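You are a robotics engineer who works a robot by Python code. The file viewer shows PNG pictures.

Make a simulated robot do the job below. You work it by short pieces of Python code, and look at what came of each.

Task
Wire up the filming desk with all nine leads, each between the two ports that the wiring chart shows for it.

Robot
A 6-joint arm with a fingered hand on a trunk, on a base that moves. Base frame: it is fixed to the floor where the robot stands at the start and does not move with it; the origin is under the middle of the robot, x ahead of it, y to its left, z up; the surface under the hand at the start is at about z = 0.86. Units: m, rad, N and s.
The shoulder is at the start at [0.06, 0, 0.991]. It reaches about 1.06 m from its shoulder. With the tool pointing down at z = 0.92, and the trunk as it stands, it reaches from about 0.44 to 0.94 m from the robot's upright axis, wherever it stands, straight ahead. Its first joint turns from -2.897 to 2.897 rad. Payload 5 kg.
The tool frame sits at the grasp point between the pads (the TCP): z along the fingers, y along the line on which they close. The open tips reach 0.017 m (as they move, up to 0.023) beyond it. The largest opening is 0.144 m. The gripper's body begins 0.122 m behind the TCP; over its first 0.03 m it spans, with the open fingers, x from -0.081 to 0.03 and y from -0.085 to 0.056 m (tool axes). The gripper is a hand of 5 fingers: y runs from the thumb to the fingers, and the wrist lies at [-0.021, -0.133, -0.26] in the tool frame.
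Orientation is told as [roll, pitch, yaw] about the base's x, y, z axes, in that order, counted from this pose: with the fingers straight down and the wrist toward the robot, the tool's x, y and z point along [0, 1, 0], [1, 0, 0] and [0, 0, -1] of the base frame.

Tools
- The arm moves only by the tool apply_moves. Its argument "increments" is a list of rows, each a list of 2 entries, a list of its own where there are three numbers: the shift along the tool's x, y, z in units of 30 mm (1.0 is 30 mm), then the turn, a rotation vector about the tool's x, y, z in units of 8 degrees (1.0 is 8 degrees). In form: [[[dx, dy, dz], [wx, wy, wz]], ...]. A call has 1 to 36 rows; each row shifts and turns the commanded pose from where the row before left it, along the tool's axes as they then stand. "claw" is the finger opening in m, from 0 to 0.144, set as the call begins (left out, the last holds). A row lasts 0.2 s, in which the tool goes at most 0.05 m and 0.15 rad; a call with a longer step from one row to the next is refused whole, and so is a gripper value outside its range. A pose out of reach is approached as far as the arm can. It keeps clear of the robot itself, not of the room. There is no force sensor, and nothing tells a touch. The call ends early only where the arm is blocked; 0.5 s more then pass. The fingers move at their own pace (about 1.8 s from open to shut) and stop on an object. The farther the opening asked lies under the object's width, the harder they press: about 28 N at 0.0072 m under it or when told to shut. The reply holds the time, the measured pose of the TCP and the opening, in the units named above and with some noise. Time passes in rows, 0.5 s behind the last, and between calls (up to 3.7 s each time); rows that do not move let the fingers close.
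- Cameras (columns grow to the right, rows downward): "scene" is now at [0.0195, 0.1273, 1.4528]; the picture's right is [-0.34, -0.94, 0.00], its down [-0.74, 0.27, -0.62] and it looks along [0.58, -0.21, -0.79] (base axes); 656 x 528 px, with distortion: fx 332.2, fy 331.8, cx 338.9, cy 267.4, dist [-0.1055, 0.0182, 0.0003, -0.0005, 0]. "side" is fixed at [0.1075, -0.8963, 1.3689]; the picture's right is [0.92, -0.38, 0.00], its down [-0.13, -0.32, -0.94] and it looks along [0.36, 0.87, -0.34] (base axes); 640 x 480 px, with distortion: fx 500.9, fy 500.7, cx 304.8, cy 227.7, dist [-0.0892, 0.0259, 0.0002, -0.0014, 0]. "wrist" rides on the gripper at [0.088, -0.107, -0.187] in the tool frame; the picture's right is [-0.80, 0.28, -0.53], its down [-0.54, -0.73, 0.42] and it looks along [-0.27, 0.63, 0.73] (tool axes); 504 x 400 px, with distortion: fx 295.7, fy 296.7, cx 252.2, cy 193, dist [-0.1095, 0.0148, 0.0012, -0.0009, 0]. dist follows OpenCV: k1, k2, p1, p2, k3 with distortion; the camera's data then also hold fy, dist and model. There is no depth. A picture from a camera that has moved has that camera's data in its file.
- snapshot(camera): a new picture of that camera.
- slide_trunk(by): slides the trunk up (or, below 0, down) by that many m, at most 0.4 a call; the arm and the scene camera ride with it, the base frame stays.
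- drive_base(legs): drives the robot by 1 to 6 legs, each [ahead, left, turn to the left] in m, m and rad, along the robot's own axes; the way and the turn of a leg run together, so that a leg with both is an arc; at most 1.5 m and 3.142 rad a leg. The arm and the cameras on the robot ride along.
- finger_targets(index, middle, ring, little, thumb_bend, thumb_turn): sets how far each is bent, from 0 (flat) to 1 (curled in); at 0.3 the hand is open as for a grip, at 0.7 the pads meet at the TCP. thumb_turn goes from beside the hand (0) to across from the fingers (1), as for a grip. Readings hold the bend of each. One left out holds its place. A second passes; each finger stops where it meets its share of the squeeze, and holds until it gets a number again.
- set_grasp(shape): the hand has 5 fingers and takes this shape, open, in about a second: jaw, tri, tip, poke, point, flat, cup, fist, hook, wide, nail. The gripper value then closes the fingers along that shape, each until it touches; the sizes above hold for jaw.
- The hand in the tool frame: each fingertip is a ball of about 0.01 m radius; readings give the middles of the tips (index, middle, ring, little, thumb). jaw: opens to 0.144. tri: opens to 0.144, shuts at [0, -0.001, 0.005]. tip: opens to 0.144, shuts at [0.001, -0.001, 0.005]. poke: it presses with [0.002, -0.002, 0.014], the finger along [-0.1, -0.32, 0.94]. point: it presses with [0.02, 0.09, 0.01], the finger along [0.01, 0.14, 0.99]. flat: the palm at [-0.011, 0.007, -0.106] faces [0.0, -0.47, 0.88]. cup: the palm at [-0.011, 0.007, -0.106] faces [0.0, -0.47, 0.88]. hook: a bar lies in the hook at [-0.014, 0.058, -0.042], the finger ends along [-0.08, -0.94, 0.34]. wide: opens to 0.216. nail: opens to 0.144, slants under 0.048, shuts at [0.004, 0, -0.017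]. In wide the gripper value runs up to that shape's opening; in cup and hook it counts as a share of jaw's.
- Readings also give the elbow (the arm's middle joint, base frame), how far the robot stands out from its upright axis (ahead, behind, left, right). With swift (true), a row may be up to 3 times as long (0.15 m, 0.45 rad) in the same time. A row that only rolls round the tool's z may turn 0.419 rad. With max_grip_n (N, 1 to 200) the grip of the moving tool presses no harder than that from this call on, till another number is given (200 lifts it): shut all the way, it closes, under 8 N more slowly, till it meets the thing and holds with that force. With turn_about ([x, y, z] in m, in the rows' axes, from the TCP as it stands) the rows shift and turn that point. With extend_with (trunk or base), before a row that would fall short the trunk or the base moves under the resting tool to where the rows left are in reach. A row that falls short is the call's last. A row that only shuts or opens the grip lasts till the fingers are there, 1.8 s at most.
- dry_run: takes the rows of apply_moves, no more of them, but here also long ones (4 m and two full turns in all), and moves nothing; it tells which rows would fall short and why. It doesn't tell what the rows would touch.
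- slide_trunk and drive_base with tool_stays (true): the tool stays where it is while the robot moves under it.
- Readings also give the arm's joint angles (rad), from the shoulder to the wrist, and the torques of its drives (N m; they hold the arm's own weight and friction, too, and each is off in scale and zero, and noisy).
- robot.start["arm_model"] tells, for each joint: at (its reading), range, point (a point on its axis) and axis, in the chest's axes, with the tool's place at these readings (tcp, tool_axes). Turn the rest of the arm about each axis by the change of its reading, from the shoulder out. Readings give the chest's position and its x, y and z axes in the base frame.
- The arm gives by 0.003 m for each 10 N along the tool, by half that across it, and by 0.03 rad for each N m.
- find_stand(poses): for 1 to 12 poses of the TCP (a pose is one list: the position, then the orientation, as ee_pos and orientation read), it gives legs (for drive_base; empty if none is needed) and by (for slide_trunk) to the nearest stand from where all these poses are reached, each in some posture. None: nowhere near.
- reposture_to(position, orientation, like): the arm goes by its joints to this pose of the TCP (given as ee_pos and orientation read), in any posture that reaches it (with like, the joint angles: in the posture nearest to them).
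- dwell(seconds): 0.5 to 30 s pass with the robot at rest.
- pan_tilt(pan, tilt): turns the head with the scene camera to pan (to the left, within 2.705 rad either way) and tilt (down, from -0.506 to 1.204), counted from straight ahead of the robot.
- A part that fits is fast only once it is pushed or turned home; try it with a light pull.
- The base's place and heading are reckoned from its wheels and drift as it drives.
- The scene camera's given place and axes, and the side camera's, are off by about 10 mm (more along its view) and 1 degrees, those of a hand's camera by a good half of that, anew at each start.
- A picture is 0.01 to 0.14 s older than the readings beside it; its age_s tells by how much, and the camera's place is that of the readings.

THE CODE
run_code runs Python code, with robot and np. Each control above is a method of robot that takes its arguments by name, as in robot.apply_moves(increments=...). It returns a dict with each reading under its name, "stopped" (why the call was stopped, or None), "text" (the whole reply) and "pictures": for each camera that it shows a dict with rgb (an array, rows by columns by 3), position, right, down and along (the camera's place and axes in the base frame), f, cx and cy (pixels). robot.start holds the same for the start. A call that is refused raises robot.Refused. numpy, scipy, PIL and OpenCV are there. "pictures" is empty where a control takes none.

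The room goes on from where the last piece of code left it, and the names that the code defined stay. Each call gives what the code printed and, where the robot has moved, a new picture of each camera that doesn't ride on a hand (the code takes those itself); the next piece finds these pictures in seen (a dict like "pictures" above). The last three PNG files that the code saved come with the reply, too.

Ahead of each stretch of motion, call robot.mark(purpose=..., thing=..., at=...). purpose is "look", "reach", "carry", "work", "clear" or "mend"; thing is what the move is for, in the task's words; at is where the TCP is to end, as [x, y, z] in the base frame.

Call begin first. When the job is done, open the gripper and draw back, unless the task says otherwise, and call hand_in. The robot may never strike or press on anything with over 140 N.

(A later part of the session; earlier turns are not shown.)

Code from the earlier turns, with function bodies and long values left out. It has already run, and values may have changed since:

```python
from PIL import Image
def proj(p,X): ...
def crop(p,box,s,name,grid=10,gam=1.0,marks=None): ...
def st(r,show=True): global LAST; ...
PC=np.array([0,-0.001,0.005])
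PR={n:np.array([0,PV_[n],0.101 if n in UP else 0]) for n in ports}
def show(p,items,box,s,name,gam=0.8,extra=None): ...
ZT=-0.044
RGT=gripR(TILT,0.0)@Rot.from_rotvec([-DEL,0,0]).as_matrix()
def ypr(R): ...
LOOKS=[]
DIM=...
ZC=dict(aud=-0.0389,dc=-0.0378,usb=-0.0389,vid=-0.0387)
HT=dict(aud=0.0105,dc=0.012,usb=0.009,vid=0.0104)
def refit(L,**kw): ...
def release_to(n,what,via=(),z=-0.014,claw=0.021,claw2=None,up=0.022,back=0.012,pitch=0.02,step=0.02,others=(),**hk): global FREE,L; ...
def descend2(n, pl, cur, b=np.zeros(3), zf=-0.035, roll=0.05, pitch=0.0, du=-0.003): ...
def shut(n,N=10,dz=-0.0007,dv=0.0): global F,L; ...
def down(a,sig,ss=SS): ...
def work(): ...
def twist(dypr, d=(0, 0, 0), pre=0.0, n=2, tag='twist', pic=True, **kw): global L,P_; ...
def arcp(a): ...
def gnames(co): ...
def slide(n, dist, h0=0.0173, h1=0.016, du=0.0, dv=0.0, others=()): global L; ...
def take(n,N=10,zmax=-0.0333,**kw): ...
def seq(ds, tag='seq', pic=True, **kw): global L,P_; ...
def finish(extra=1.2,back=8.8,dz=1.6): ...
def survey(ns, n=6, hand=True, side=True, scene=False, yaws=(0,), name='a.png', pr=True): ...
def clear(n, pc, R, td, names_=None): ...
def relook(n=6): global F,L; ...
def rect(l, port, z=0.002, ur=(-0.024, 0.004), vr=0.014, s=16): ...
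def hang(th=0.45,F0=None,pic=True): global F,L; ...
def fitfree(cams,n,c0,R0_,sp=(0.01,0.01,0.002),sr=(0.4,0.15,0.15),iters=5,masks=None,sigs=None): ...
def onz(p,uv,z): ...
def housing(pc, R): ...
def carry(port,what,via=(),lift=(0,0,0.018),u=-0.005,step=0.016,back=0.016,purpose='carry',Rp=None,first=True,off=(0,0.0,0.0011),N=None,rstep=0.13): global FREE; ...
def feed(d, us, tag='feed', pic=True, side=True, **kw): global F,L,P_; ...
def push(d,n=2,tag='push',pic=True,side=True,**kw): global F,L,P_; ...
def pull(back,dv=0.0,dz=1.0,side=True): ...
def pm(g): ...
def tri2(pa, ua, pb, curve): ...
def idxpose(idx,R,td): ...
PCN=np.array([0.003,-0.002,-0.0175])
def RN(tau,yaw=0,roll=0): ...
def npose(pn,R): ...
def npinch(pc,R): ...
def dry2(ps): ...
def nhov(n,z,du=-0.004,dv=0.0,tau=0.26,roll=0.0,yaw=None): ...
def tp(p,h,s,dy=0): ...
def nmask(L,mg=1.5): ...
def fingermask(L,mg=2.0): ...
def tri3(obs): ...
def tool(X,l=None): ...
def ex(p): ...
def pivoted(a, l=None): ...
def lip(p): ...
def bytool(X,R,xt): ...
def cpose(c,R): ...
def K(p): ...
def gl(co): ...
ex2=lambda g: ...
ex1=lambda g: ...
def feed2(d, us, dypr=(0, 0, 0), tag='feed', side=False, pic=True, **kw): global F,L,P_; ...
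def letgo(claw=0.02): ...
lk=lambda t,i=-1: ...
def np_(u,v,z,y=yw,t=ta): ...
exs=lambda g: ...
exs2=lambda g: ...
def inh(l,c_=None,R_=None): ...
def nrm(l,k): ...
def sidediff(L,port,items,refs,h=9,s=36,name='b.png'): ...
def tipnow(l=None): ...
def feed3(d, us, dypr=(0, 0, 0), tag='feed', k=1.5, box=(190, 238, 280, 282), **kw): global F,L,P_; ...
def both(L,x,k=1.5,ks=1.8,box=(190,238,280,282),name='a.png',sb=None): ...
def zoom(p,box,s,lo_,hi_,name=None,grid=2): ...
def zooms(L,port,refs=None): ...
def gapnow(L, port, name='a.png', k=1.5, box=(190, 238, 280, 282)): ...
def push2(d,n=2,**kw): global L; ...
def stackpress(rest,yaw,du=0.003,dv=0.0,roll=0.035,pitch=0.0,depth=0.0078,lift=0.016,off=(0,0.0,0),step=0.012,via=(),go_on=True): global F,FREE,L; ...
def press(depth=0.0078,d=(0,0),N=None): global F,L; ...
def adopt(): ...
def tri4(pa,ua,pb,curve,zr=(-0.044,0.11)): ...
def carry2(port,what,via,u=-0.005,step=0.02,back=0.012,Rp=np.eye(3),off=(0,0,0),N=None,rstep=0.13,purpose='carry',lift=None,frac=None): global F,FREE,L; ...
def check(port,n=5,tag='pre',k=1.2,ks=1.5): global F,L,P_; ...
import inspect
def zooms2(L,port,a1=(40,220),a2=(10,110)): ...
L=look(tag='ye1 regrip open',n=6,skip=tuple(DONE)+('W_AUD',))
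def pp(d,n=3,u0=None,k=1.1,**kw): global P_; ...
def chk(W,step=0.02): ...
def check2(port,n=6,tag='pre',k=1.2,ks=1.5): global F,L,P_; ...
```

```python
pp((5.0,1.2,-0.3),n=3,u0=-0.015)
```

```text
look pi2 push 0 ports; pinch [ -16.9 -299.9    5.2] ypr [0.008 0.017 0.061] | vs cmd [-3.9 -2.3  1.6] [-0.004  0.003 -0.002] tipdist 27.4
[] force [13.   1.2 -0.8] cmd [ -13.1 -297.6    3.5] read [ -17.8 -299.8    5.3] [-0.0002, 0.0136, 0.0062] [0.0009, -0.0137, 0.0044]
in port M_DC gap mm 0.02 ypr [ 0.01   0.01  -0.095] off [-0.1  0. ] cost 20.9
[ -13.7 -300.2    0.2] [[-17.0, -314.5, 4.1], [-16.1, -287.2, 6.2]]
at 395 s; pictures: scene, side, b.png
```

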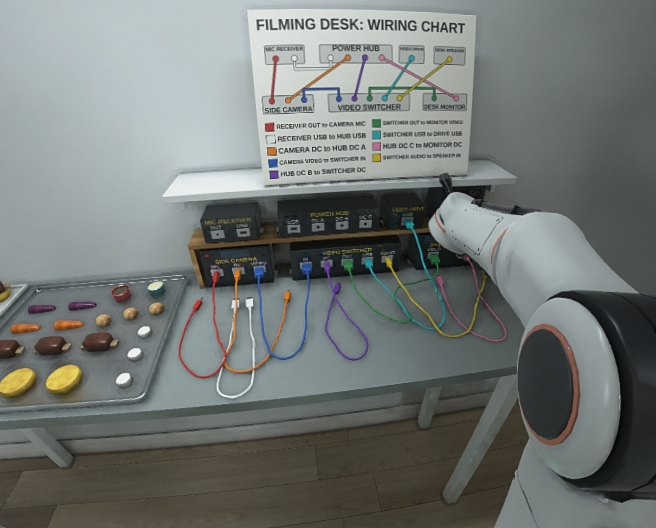

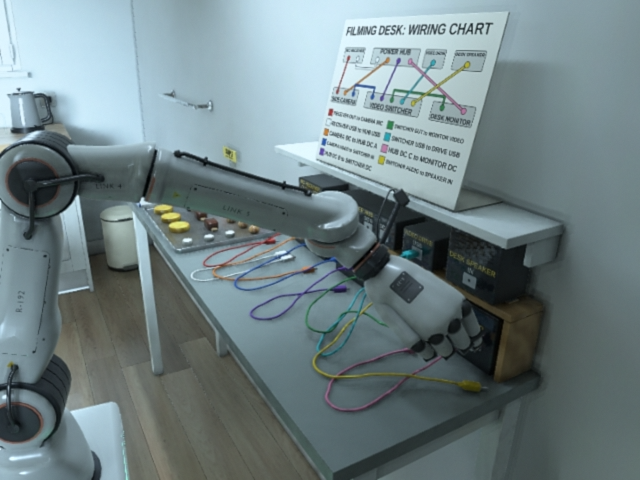

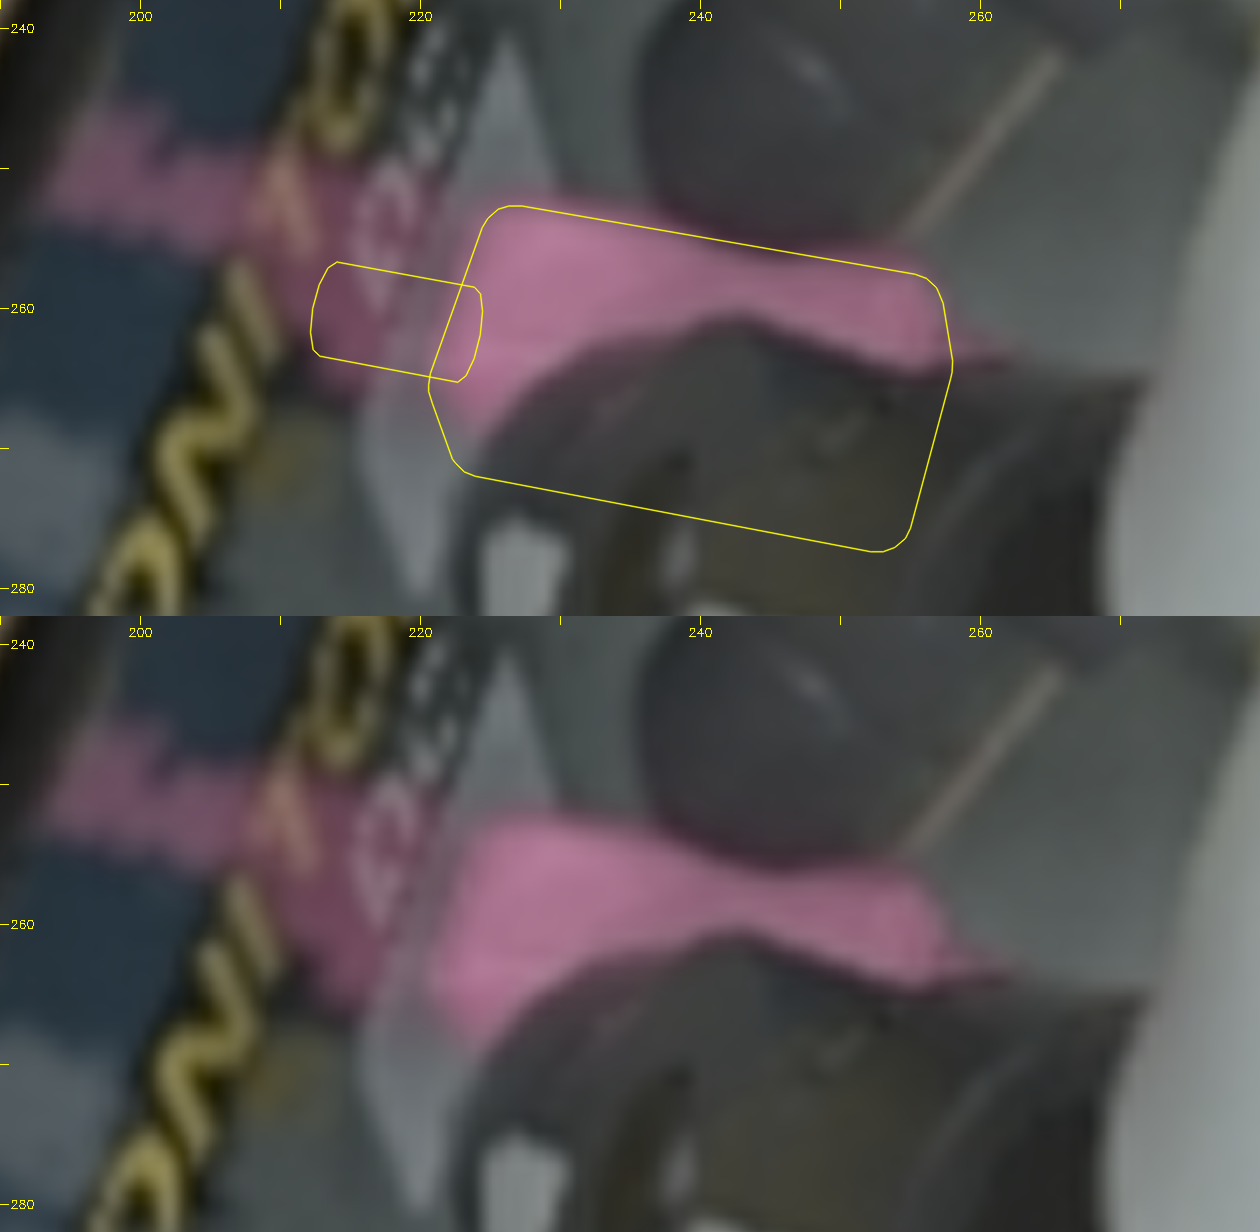

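```python
La=L
pp((2.2,0.0,-0.3),n=1,u0=-0.0136);Lb=L
pull(10.0,dv=-1.8,dz=1.2,side=False)
def cmp3(Ls,k=1.3,box=(200,236,280,284),s=10): Image.fromarray(np.vstack([show(nrm(l,k),[],box,s,None,0.8) for l in Ls])).save('b.png')
cmp3([La,Lb,L])
```

```text
look pi2 push 0 ports; pinch [ -17.2 -299.4    3.7] ypr [0.006 0.02  0.064] | vs cmd [-6.3 -1.9  0.5] [-0.006  0.006  0.001] tipdist 28.8
[] force [17.3 -0.8 -1.5] cmd [ -10.9 -297.6    3.2] read [ -18.3 -297.7    5.4] [-0.0002, 0.0136, 0.0062] [-0.0002, -0.0151, 0.0041]
in port M_DC gap mm 1.03 ypr [-0.007 -0.002 -0.23 ] off [ 0.3 -0.2] cost 27.9
[ -14.7 -299.6   -0.2] [[-17.3, -314.0, 2.6], [-17.3, -285.3, 4.3]]
look pi2 pull 0 ports; pinch [ -18.4 -300.5    3.4] ypr [0.014 0.014 0.062] | vs cmd [ 2.5 -1.1 -1. ] [ 0.002 -0.    -0.001] tipdist 27.7
force [-1.5 -0.8 -0.7] cmd [ -20.9 -299.4    4.4]
in port M_DC gap mm 0.48 ypr [-0.006  0.    -0.111] off [ 0.1 -0. ] cost 31.3
plug in hand mm [ 4.3  0.6 -3.5] tips [[-4.6, -14.5, 4.8], [-3.3, 13.1, 4.8]]
at 396 s; pictures: scene, side, a.png, b.png
```

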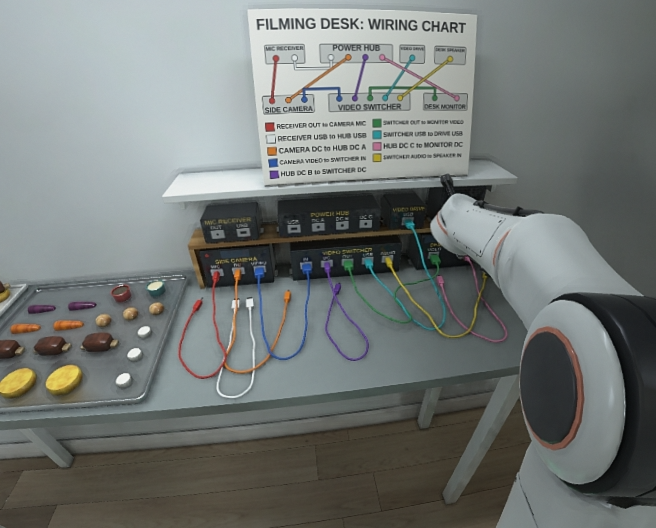

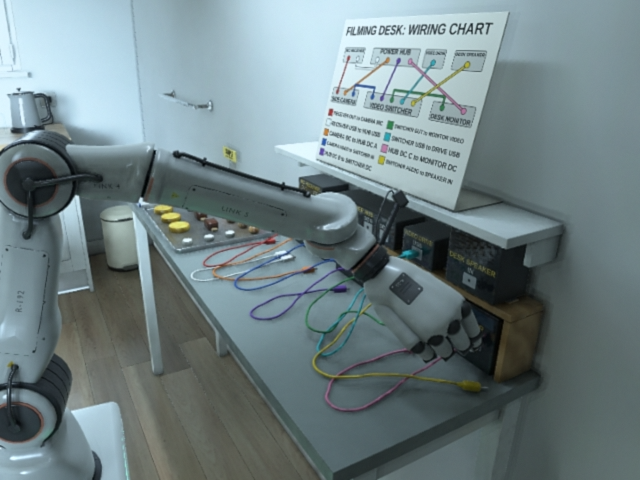

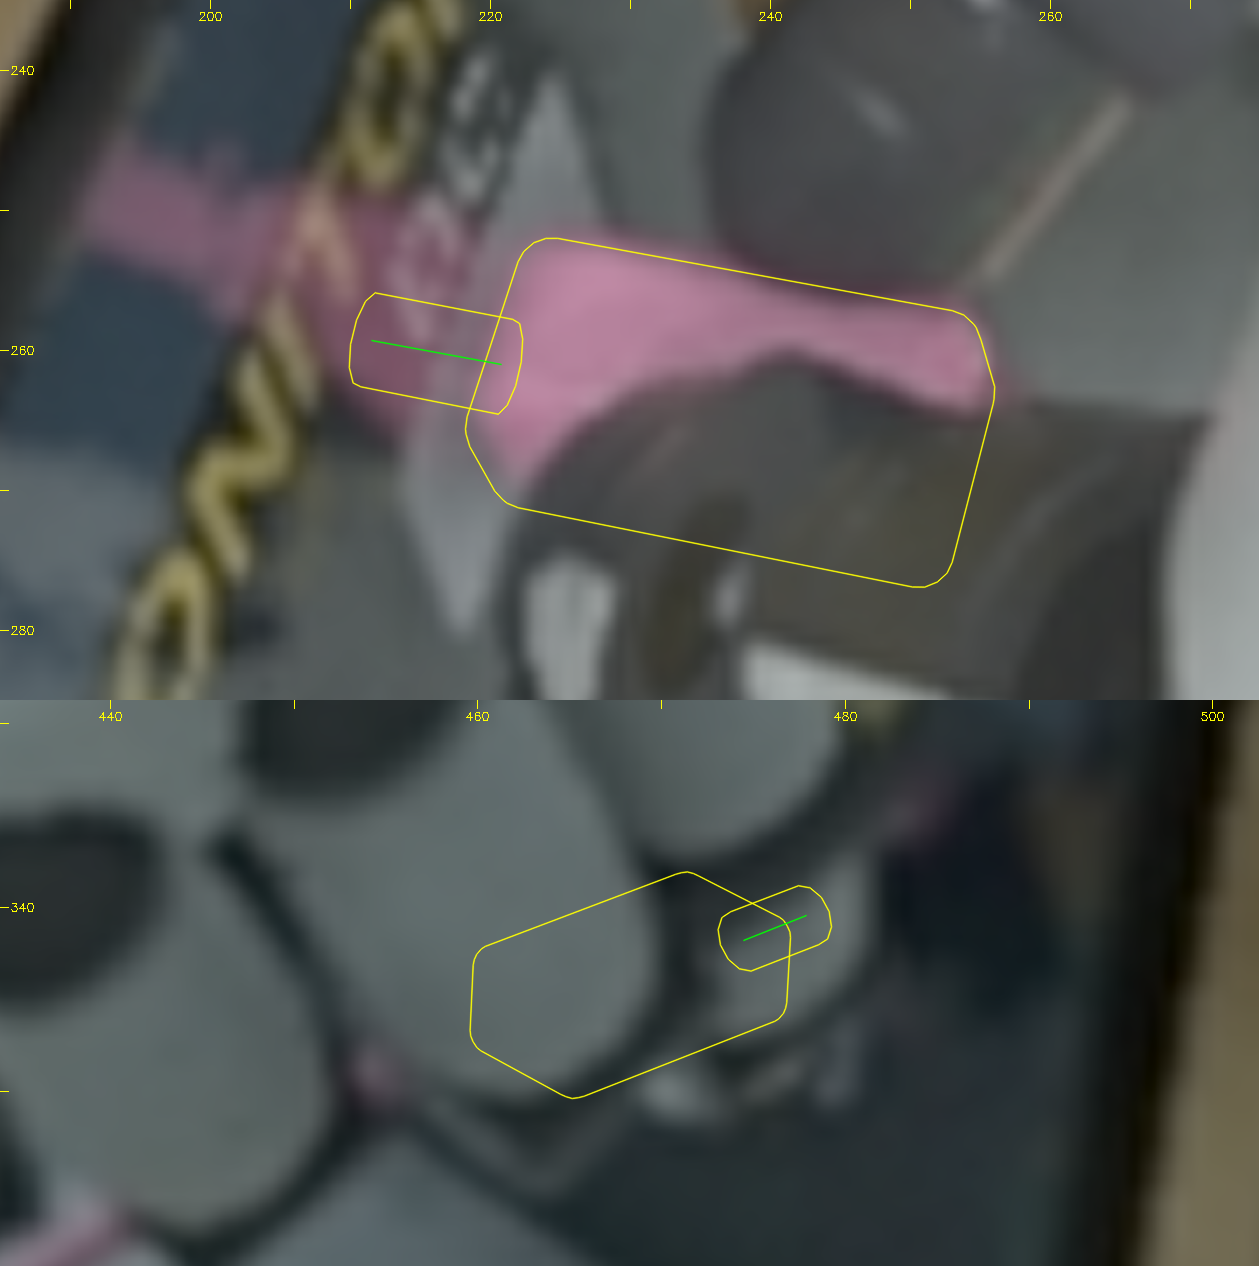

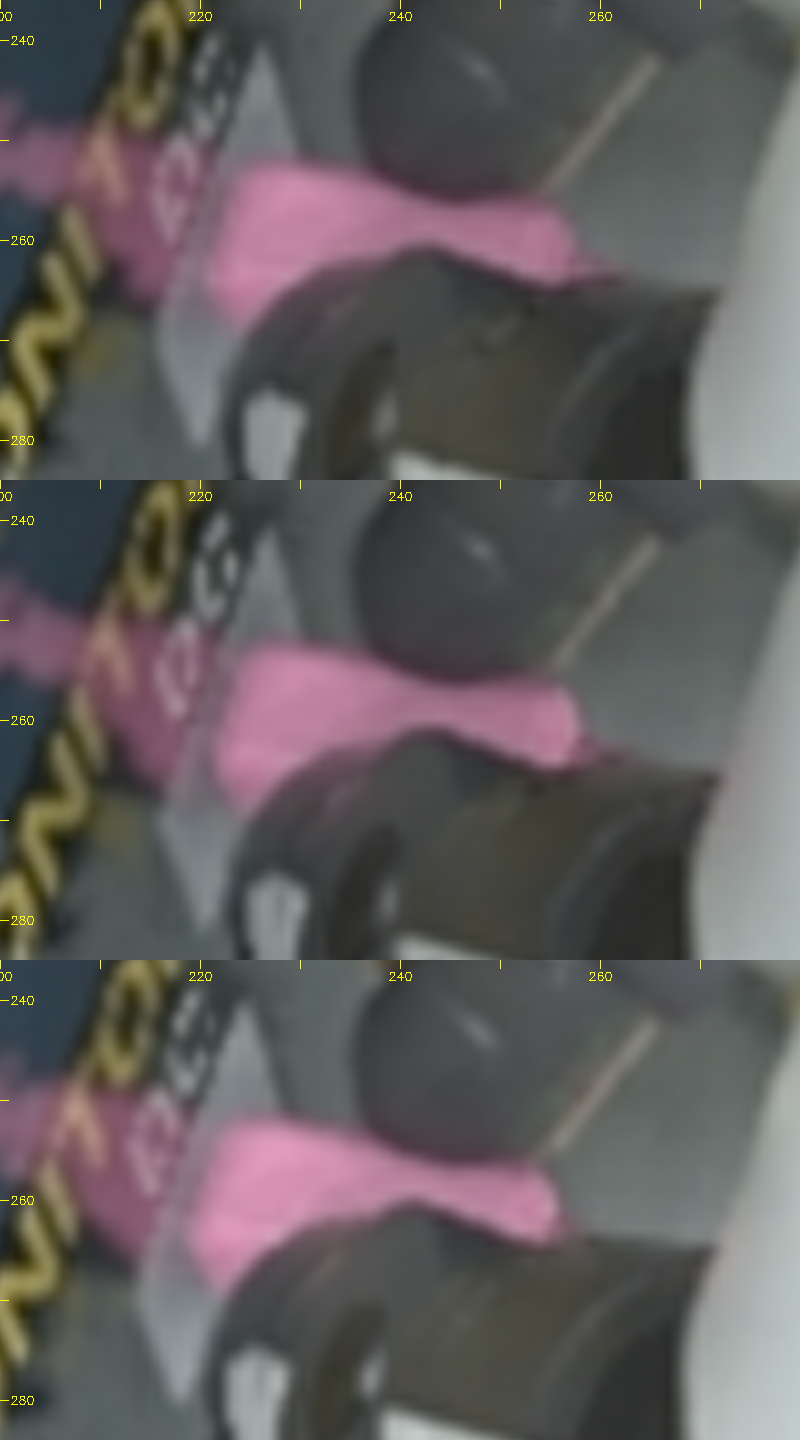

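```python
S=survey((),n=8,scene=True)
a=crop(S['scene'],(160,190,390,410),6,None,gam=0.9);Image.fromarray(a).save('a.png')
crop(S['side'],(180,200,390,335),7,'b.png',gam=0.8)
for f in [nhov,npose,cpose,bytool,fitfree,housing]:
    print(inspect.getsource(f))
print(RN)
```

```text
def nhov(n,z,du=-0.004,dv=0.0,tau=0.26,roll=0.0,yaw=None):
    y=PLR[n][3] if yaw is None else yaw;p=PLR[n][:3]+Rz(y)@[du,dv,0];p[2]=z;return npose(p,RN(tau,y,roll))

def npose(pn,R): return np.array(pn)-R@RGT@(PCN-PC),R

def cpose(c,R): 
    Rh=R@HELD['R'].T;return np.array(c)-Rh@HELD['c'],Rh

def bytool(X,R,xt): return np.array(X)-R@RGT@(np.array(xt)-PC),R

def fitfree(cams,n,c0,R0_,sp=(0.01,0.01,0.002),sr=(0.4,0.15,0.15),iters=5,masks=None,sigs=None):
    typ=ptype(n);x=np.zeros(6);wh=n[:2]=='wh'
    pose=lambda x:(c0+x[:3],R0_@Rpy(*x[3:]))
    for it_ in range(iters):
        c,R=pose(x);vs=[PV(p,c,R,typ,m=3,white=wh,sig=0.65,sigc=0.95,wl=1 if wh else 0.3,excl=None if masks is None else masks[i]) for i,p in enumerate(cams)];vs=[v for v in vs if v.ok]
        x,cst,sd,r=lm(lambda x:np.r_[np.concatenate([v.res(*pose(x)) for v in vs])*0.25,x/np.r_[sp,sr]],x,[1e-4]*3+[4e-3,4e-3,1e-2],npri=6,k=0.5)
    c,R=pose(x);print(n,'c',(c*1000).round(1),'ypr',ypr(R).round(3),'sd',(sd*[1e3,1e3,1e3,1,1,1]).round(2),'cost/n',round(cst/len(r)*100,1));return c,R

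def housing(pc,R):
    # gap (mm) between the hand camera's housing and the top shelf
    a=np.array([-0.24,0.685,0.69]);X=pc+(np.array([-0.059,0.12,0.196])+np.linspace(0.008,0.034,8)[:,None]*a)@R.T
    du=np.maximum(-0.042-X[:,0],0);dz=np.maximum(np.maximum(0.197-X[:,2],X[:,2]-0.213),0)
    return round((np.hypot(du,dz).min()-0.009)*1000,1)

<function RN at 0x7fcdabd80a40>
at 396 s; pictures: a.png, b.png
```

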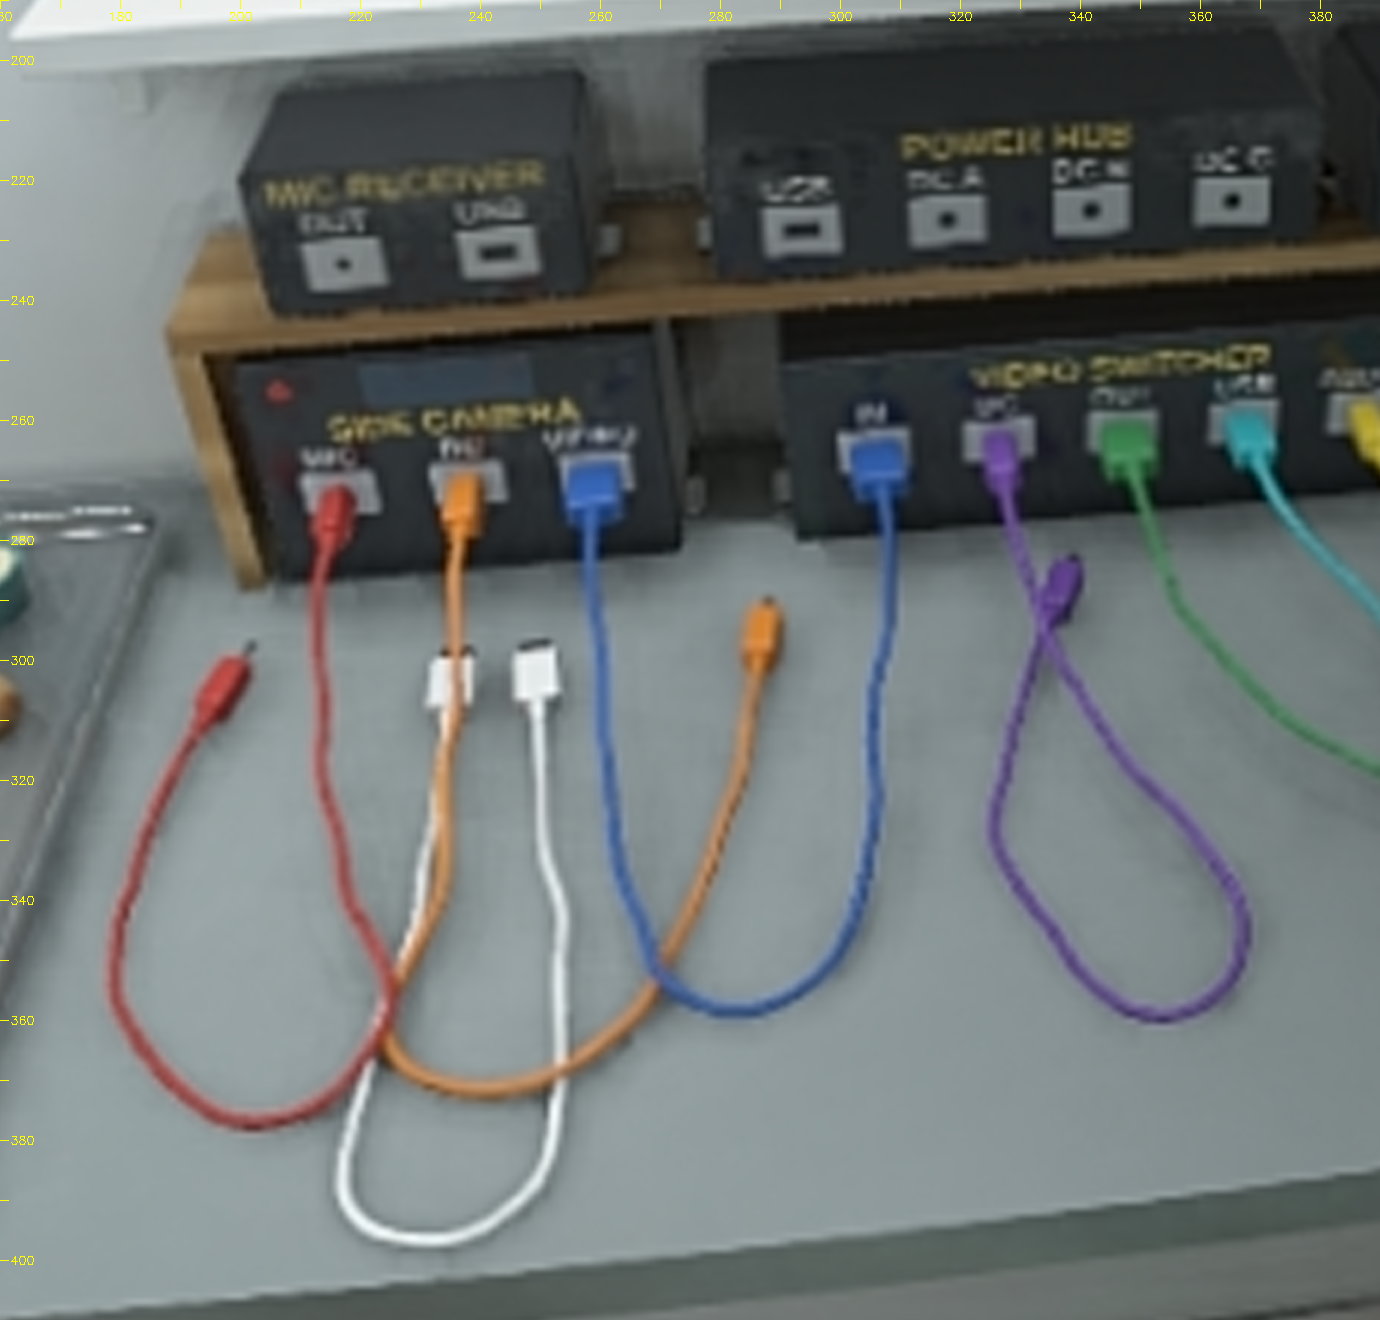

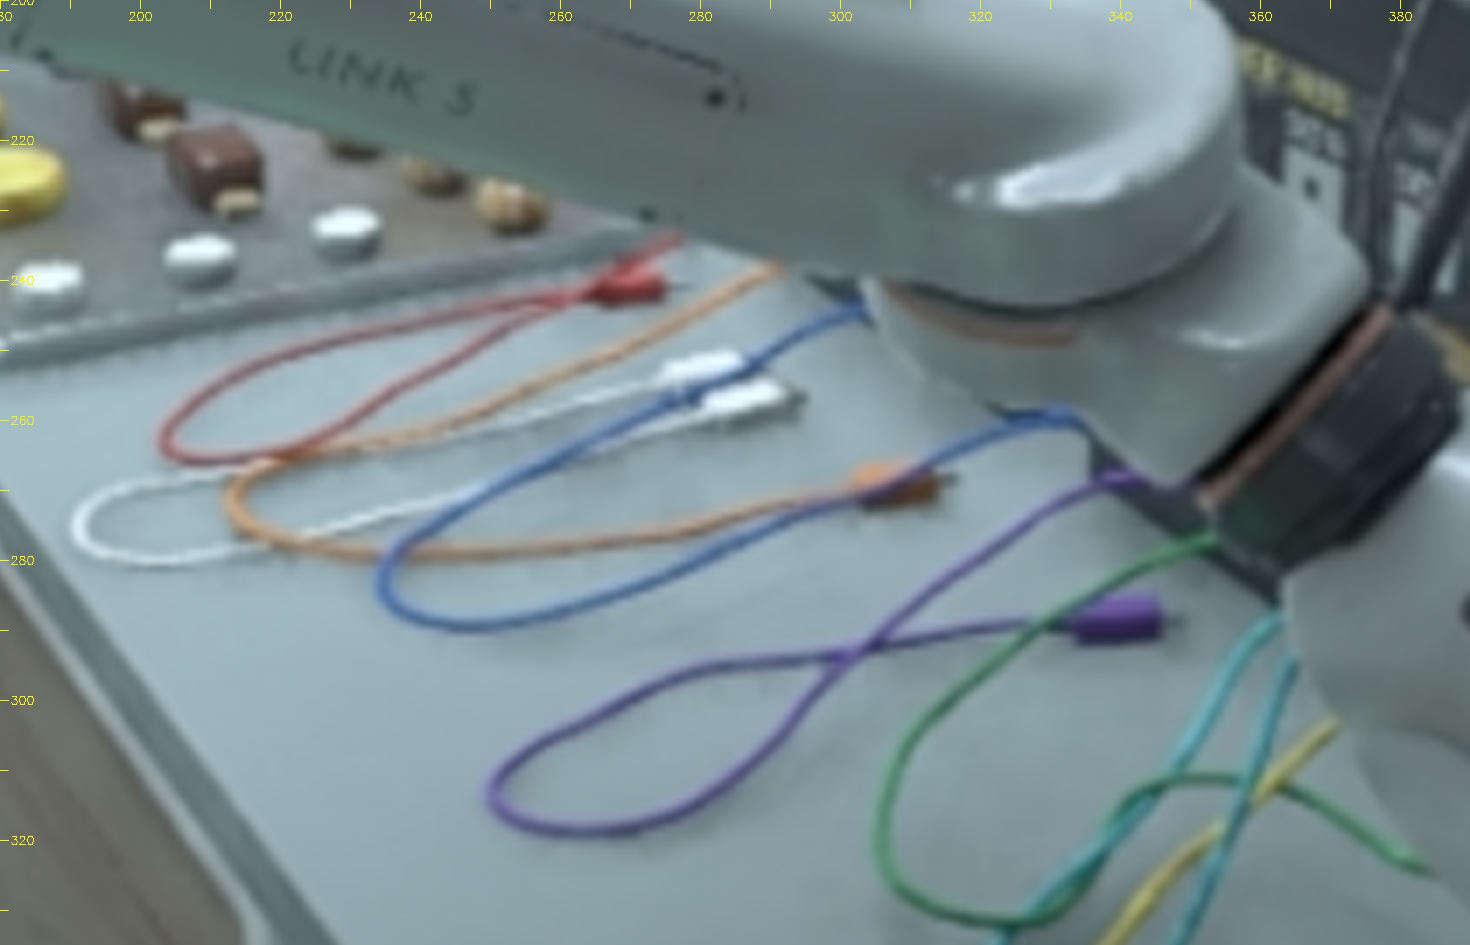

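```python
for i,l in enumerate(LOOKS):
    if l['tag'][:2]=='te' and i<200:
        ft=np.array(l['r']['fingertips']);print(i,l['tag'],(l['pc']*1000).round(0),ypr(l['R']).round(2),'w',l['r']['gripper_width'],(l['tips'][:,2]*1000).round(1))
print(RGT.round(3),PC,PCN,DIM,ZC,HT,ZT)
print(((np.array(LAST['fingertips'])-PC)@RGT.T*1000).round(0))
```

```text
135 te1 hover [ -49. -176.  -19.] [0.02 0.06 0.08] w 0.0229 [-19.7 -18. ]
136 te1 slid [ -52. -148.  -33.] [0.13 0.06 0.1 ] w 0.0232 [-33.2 -31.2]
137 te1 open [ -67. -152.  -34.] [0.24 0.03 0.07] w 0.0225 [-34.1 -31.5]
138 te1 shut [ -67. -152.  -33.] [0.24 0.03 0.07] w 0.0062 [-35.4 -32.4]
140 te1 over twin [ -75. -193.  -25.] [-0.08  0.02  0.07] w 0.0001 [-24.3 -23.4]
141 te1 open [ -68. -154.  -33.] [0.25 0.11 0.04] w 0.0192 [-33.5 -32.6]
142 te1 shut [ -67. -153.  -34.] [0.23 0.11 0.04] w 0.0104 [-33.2 -31.9]
143 te1 lifted [ -67. -154.  -22.] [0.23 0.12 0.03] w 0.0054 [-21.9 -21.4]
144 te1 slid [ -74. -114.  -34.] [0.38 0.11 0.06] w 0.0204 [-33.3 -32.3]
145 te1 nail wide [ -77. -116.    3.] [0.7  0.45 0.09] w 0.139 [4.  5.1]
146 te1 nail hover [ -71. -119.  -40.] [0.74 0.45 0.08] w 0.0328 [-19.1 -17.4]
148 te1 nail open [ -72. -118.  -58.] [0.74 0.49 0.09] w 0.0265 [-37.8 -35. ]
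150 te1 nail open [ -73. -118.  -59.] [0.73 0.49 0.09] w 0.0274 [-38.9 -35.7]
152 te1 nail shut [ -73. -118.  -59.] [0.73 0.49 0.09] w 0.0173 [-37.3 -34.6]
153 te1 nail lifted [ -74. -117.  -39.] [0.73 0.49 0.09] w 0.0133 [-17.3 -16. ]
155 te1 nail open [ -78. -118.  -58.] [0.83 0.48 0.08] w 0.0231 [-37.7 -34.9]
156 te1 nail shut [ -77. -117.  -58.] [0.87 0.48 0.09] w 0.0133 [-37.2 -35.1]
157 te1 at lip [-25. -81.  29.] [0.07 0.11 0.09] w 0.0122 [48.4 50.5]
158 te1 levelled [-17. -80.  50.] [0.07 0.11 0.09] w 0.0033 [67.9 69.9]
160 te2 hover wide [ -49. -151.  -12.] [0.03 0.09 0.26] w 0.086 [-22.6  -1.5]
163 te2 side [ -47. -165.  -21.] [0.03 0.09 0.26] w 0.0842 [-31.7 -11.2]
164 te2 swept [ -53. -126.  -22.] [0.03 0.09 0.26] w 0.0856 [-33.6 -12.5]
165 te1 nail hover [ -49. -101.  -42.] [0.59 0.49 0.09] w 0.0268 [-20.  -19.4]
166 te1 nail open [ -47. -100.  -58.] [0.58 0.48 0.09] w 0.0268 [-36.6 -35.5]
167 te1 nail shut [ -47. -100.  -59.] [0.58 0.48 0.09] w 0.0149 [-38.3 -36.5]
169 te1 over te2 [ -70. -164.  -46.] [0.29 0.48 0.1 ] w 0.0127 [-24.4 -24. ]
171 te1 on te2 [ -71. -164.  -49.] [0.28 0.48 0.09] w 0.013 [-27.  -26.3]
172 te1 let go [ -71. -163.  -51.] [0.29 0.48 0.1 ] w 0.0282 [-30.3 -26.7]
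174 te1 let go [ -71. -163.  -51.] [0.29 0.48 0.1 ] w 0.0282 [-30.3 -26.8]
175 te1 tip wide [ -73. -166.    3.] [0.17 0.06 0.05] w 0.1332 [4.4 3.4]
176 te1 tip open [ -67. -170.  -27.] [0.   0.   0.02] w 0.0285 [-26.1 -27.5]
177 te1 tip shut [ -67. -169.  -29.] [0.   0.   0.02] w 0.0136 [-27.9 -28.7]
178 te1 pre [-33. -50.  -1.] [ 0.04 -0.02  0.04] w 0.0135 [ 0.3 -0.6]
179 te1 feed [-27. -48.  -1.] [ 0.04 -0.04  0.05] w 0.0135 [ 0.1 -0.3]
180 te1 push [-24. -49.  -0.] [ 0.04 -0.04  0.05] w 0.0127 [0.5 0.3]
181 te1 push [-21. -49.  -1.] [ 0.03 -0.04  0.05] w 0.0132 [-0.  -0.8]
182 te1 push [-17. -48.  -1.] [ 0.03 -0.03  0.05] w 0.0134 [0.  0.2]
183 te1 pull [-19. -48.  -1.] [ 0.04 -0.04  0.05] w 0.0133 [0.1 0.2]
185 te2 nail wide [ -92. -181.   11.] [0.41 0.42 0.08] w 0.1297 [12.2 13.3]
186 te2 nail hover [ -62. -174.  -52.] [0.28 0.44 0.08] w 0.0286 [-31.3 -28. ]
187 te2 nail open [ -59. -159.  -58.] [0.28 0.44 0.09] w 0.0274 [-38.  -34.1]
188 te2 nail shut [ -56. -159.  -57.] [0.28 0.44 0.09] w 0.0153 [-35.4 -34.1]
189 te2 over pi1 [ -81. -224.  -41.] [0.35 0.44 0.08] w 0.0125 [-20.1 -18.5]
190 te2 on pi1 [ -80. -224.  -45.] [0.35 0.44 0.08] w 0.0127 [-24.3 -22.6]
191 te2 let go [ -81. -224.  -45.] [0.35 0.44 0.08] w 0.0252 [-24.5 -22.2]
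192 te2 nudged [ -80. -225.  -44.] [0.34 0.44 0.09] w 0.0265 [-22.9 -20.8]
193 te2 tip wide [ -86. -220.   11.] [-0.27 -0.02  0.03] w 0.1313 [13.3 10.6]
194 te2 tip open [ -74. -222.  -27.] [-0.34 -0.03 -0.02] w 0.0298 [-24.5 -27.8]
195 te2 tip shut [ -75. -222.  -26.] [-0.34 -0.03 -0.02] w 0.0075 [-25.4 -28.6]
196 te2 pre [ -35. -140.  101.] [ 0.02 -0.04  0.  ] w 0.0078 [101.1  99.1]
197 te2 pre2 [ -35. -140.  101.] [ 0.02 -0.04  0.  ] w 0.0078 [101.1  99.1]
198 te2 feed [ -31. -142.  100.] [-0.02 -0.04  0.01] w 0.0078 [100.8  98.8]
199 te2 feed [ -28. -143.  101.] [-0.02 -0.04  0.01] w 0.0065 [101.7  96.8]
[[ 0.755 -0.051  0.654]
 [ 0.    -0.997 -0.078]
 [ 0.656  0.059 -0.752]] [ 0.    -0.001  0.005] [ 0.003  -0.002  -0.0175] {'aud': [0.0277, 0.0122, 0.0102, 0.0136, 0.0035, 0.0035, 0.0078, 0.0039, 0.0025], 'dc': [0.0277, 0.0137, 0.0105, 0.0086, 0.0055, 0.0055, 0.0076, 0.0038, 0.002], 'usb': [0.0278, 0.0171, 0.0087, 0.0088, 0.012, 0.0045, 0.007, 0.0036, 0.002], 'vid': [0.0275, 0.0217, 0.0104, 0.0084, 0.014, 0.004, 0.0072, 0.0039, 0.002]} {'aud': -0.0389, 'dc': -0.0378, 'usb': -0.0389, 'vid': -0.0387} {'aud': 0.0105, 'dc': 0.012, 'usb': 0.009, 'vid': 0.0104} -0.044
[[  -1.  -14.    2.]
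 [ -67.    9.   58.]
 [ -91.   12.   50.]
 [-108.   15.   46.]
 [   1.   14.    0.]]
at 396 s; pictures: none, as the robot has not moved
```

```python
la,lb=LOOKS[166],LOOKS[187]
ims=[]
for l in (la,lb):
    ims.append(crop(l['cam'],(170,130,370,360),4,None,gam=0.75))
Image.fromarray(np.hstack(ims)).save('a.png')
ims=[]
for l in (la,lb):
    c0=proj(l['side'],l['tips'].mean(0))[0]
    ims.append(crop(l['side'],(c0[0]-75,c0[1]-75,c0[0]+50,c0[1]+35),6.4,None,gam=0.7))
Image.fromarray(np.hstack(ims)).save('b.png')
for l in (la,lb,LOOKS[167]): print(l['r']['fingertips'],{k:v for k,v in l['r'].items() if 'bend' in k or 'finger' in k and k!='fingertips'})
print(LAST.keys())
print([k for k in LOOKS[147].keys()],[k for k in LOOKS[168].keys()],[k for k in LOOKS[170].keys()])
```

```text
[[0.0046, 0.0243, -0.0163], [-0.0129, -0.0053, -0.0666], [-0.0346, -0.0102, -0.0782], [-0.052, -0.0115, -0.0873], [0.0039, -0.0249, -0.0175]] {'bend': [0.71, 0.93, 0.95, 0.96, 0.48, 1.0]}
[[0.0025, 0.0243, -0.0152], [-0.0124, -0.0046, -0.067], [-0.0346, -0.0098, -0.0786], [-0.0505, -0.0117, -0.0883], [0.0036, -0.025, -0.0189]] {'bend': [0.72, 0.93, 0.95, 0.96, 0.48, 1.0]}
[[0.005, 0.0164, -0.0149], [-0.0129, -0.0053, -0.0666], [-0.0346, -0.0102, -0.0782], [-0.052, -0.0115, -0.0873], [0.0032, -0.0192, -0.0171]] {'bend': [0.73, 0.93, 0.95, 0.96, 0.51, 1.0]}
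dict_keys(['stopped', 'text', 't', 'ee_pos', 'orientation', 'gripper_width', 'shape', 'bend', 'fingertips', 'joint angles', 'joint torques', 'elbow', "joints allow a turn about the tool's z of", 'trunk travel left (down, up)', 'robot x, y, heading', 'stands out', 'chest position', 'chest axes', 'head pan, tilt', 'pictures'])
['cam', 'pc', 'R', 'tips', 'r', 'cmd', 'tag', 'i', 'side', 'scene'] ['cam', 'pc', 'R', 'tips', 'r', 'cmd', 'tag', 'i', 'side', 'scene'] ['cam', 'pc', 'R', 'tips', 'r', 'cmd', 'tag', 'i', 'side', 'scene']
at 396 s; pictures: a.png, b.png
```

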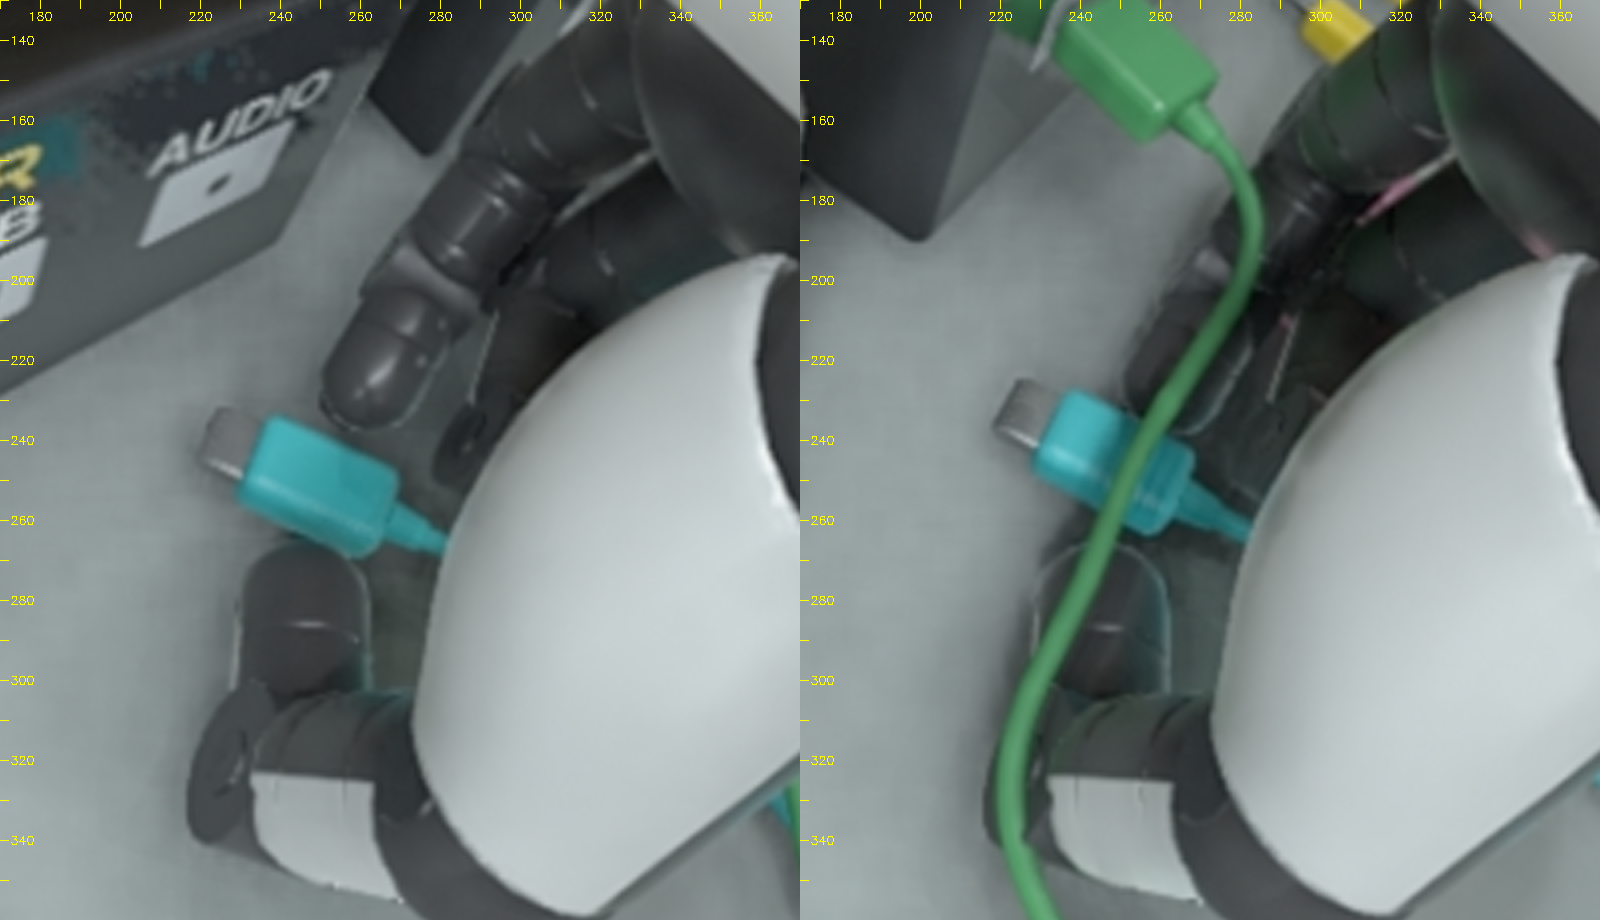

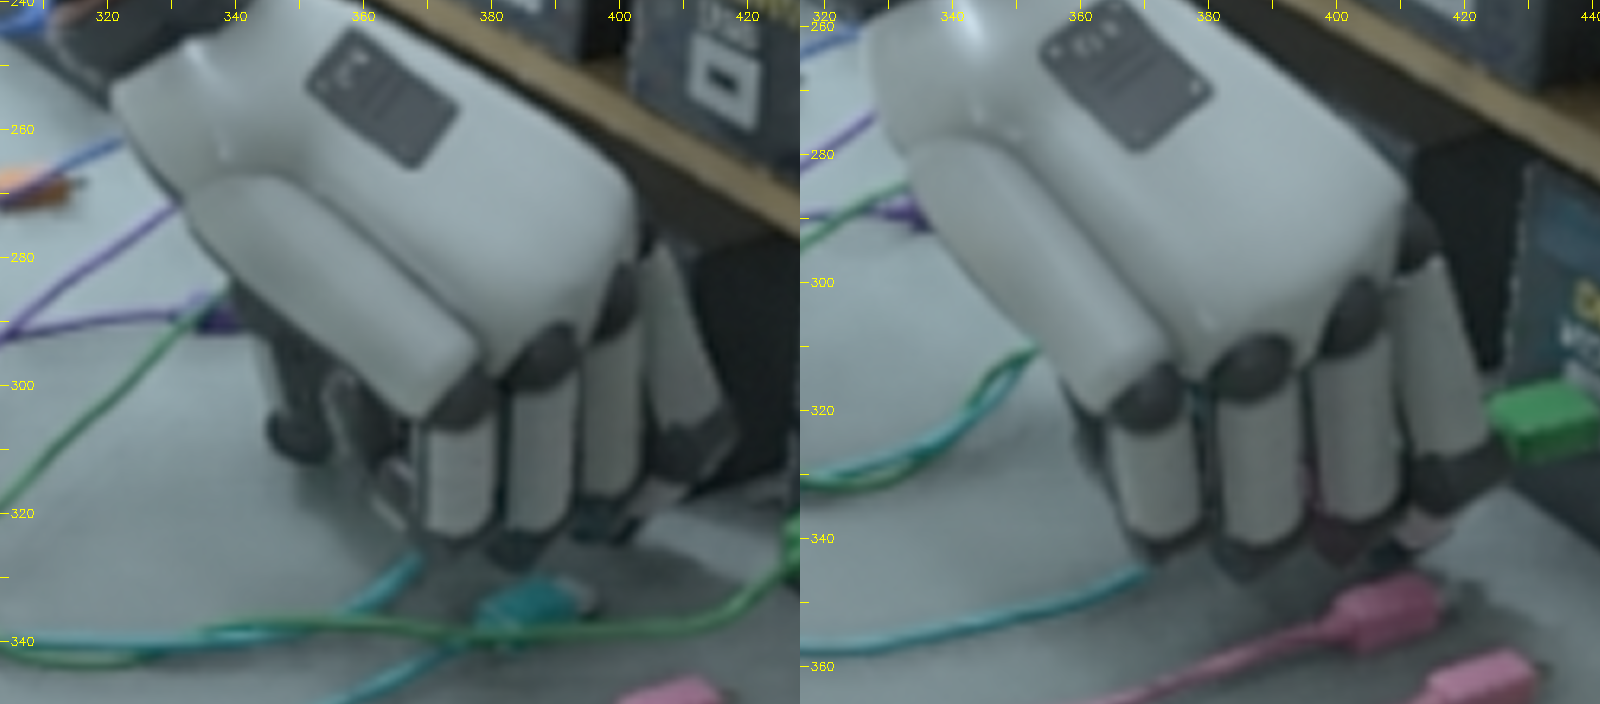

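```python
ims=[];ims2=[]
for i in (147,149,151,168):
    l=LOOKS[i];c0=proj(l['side'],l['tips'].mean(0))[0]
    ims.append(crop(l['side'],(c0[0]-45,c0[1]-35,c0[0]+45,c0[1]+20),9,None,gam=0.6))
    c0=proj(l['scene'],l['tips'].mean(0))[0]
    ims2.append(crop(l['scene'],(c0[0]-45,c0[1]-35,c0[0]+45,c0[1]+20),9,None,gam=0.6))
def tile(ims):
    h=min(x.shape[0] for x in ims);w=min(x.shape[1] for x in ims);ims=[x[:h,:w] for x in ims];return np.vstack([np.hstack(ims[:2]),np.hstack(ims[2:])])
Image.fromarray(tile(ims)).save('a.png');Image.fromarray(tile(ims2)).save('b.png')
for i in (147,149,151,168): print((LOOKS[i]['tips']*1000).round(1).tolist(),proj(LOOKS[i]['side'],LOOKS[i]['tips']).round(1).tolist())
```

```text
[[-56.7, -141.4, -19.1], [-89.7, -101.6, -17.4]] [[387.8, 317.7], [361.1, 311.8]]
[[-56.9, -138.6, -37.8], [-88.0, -101.4, -35.0]] [[386.1, 325.7], [361.3, 319.6]]
[[-58.4, -138.7, -38.9], [-88.8, -100.8, -35.7]] [[385.5, 326.4], [360.7, 319.9]]
[[-38.4, -115.3, -38.3], [-58.2, -85.7, -36.5]] [[386.4, 317.9], [369.1, 312.8]]
at 396 s; pictures: a.png, b.png
```

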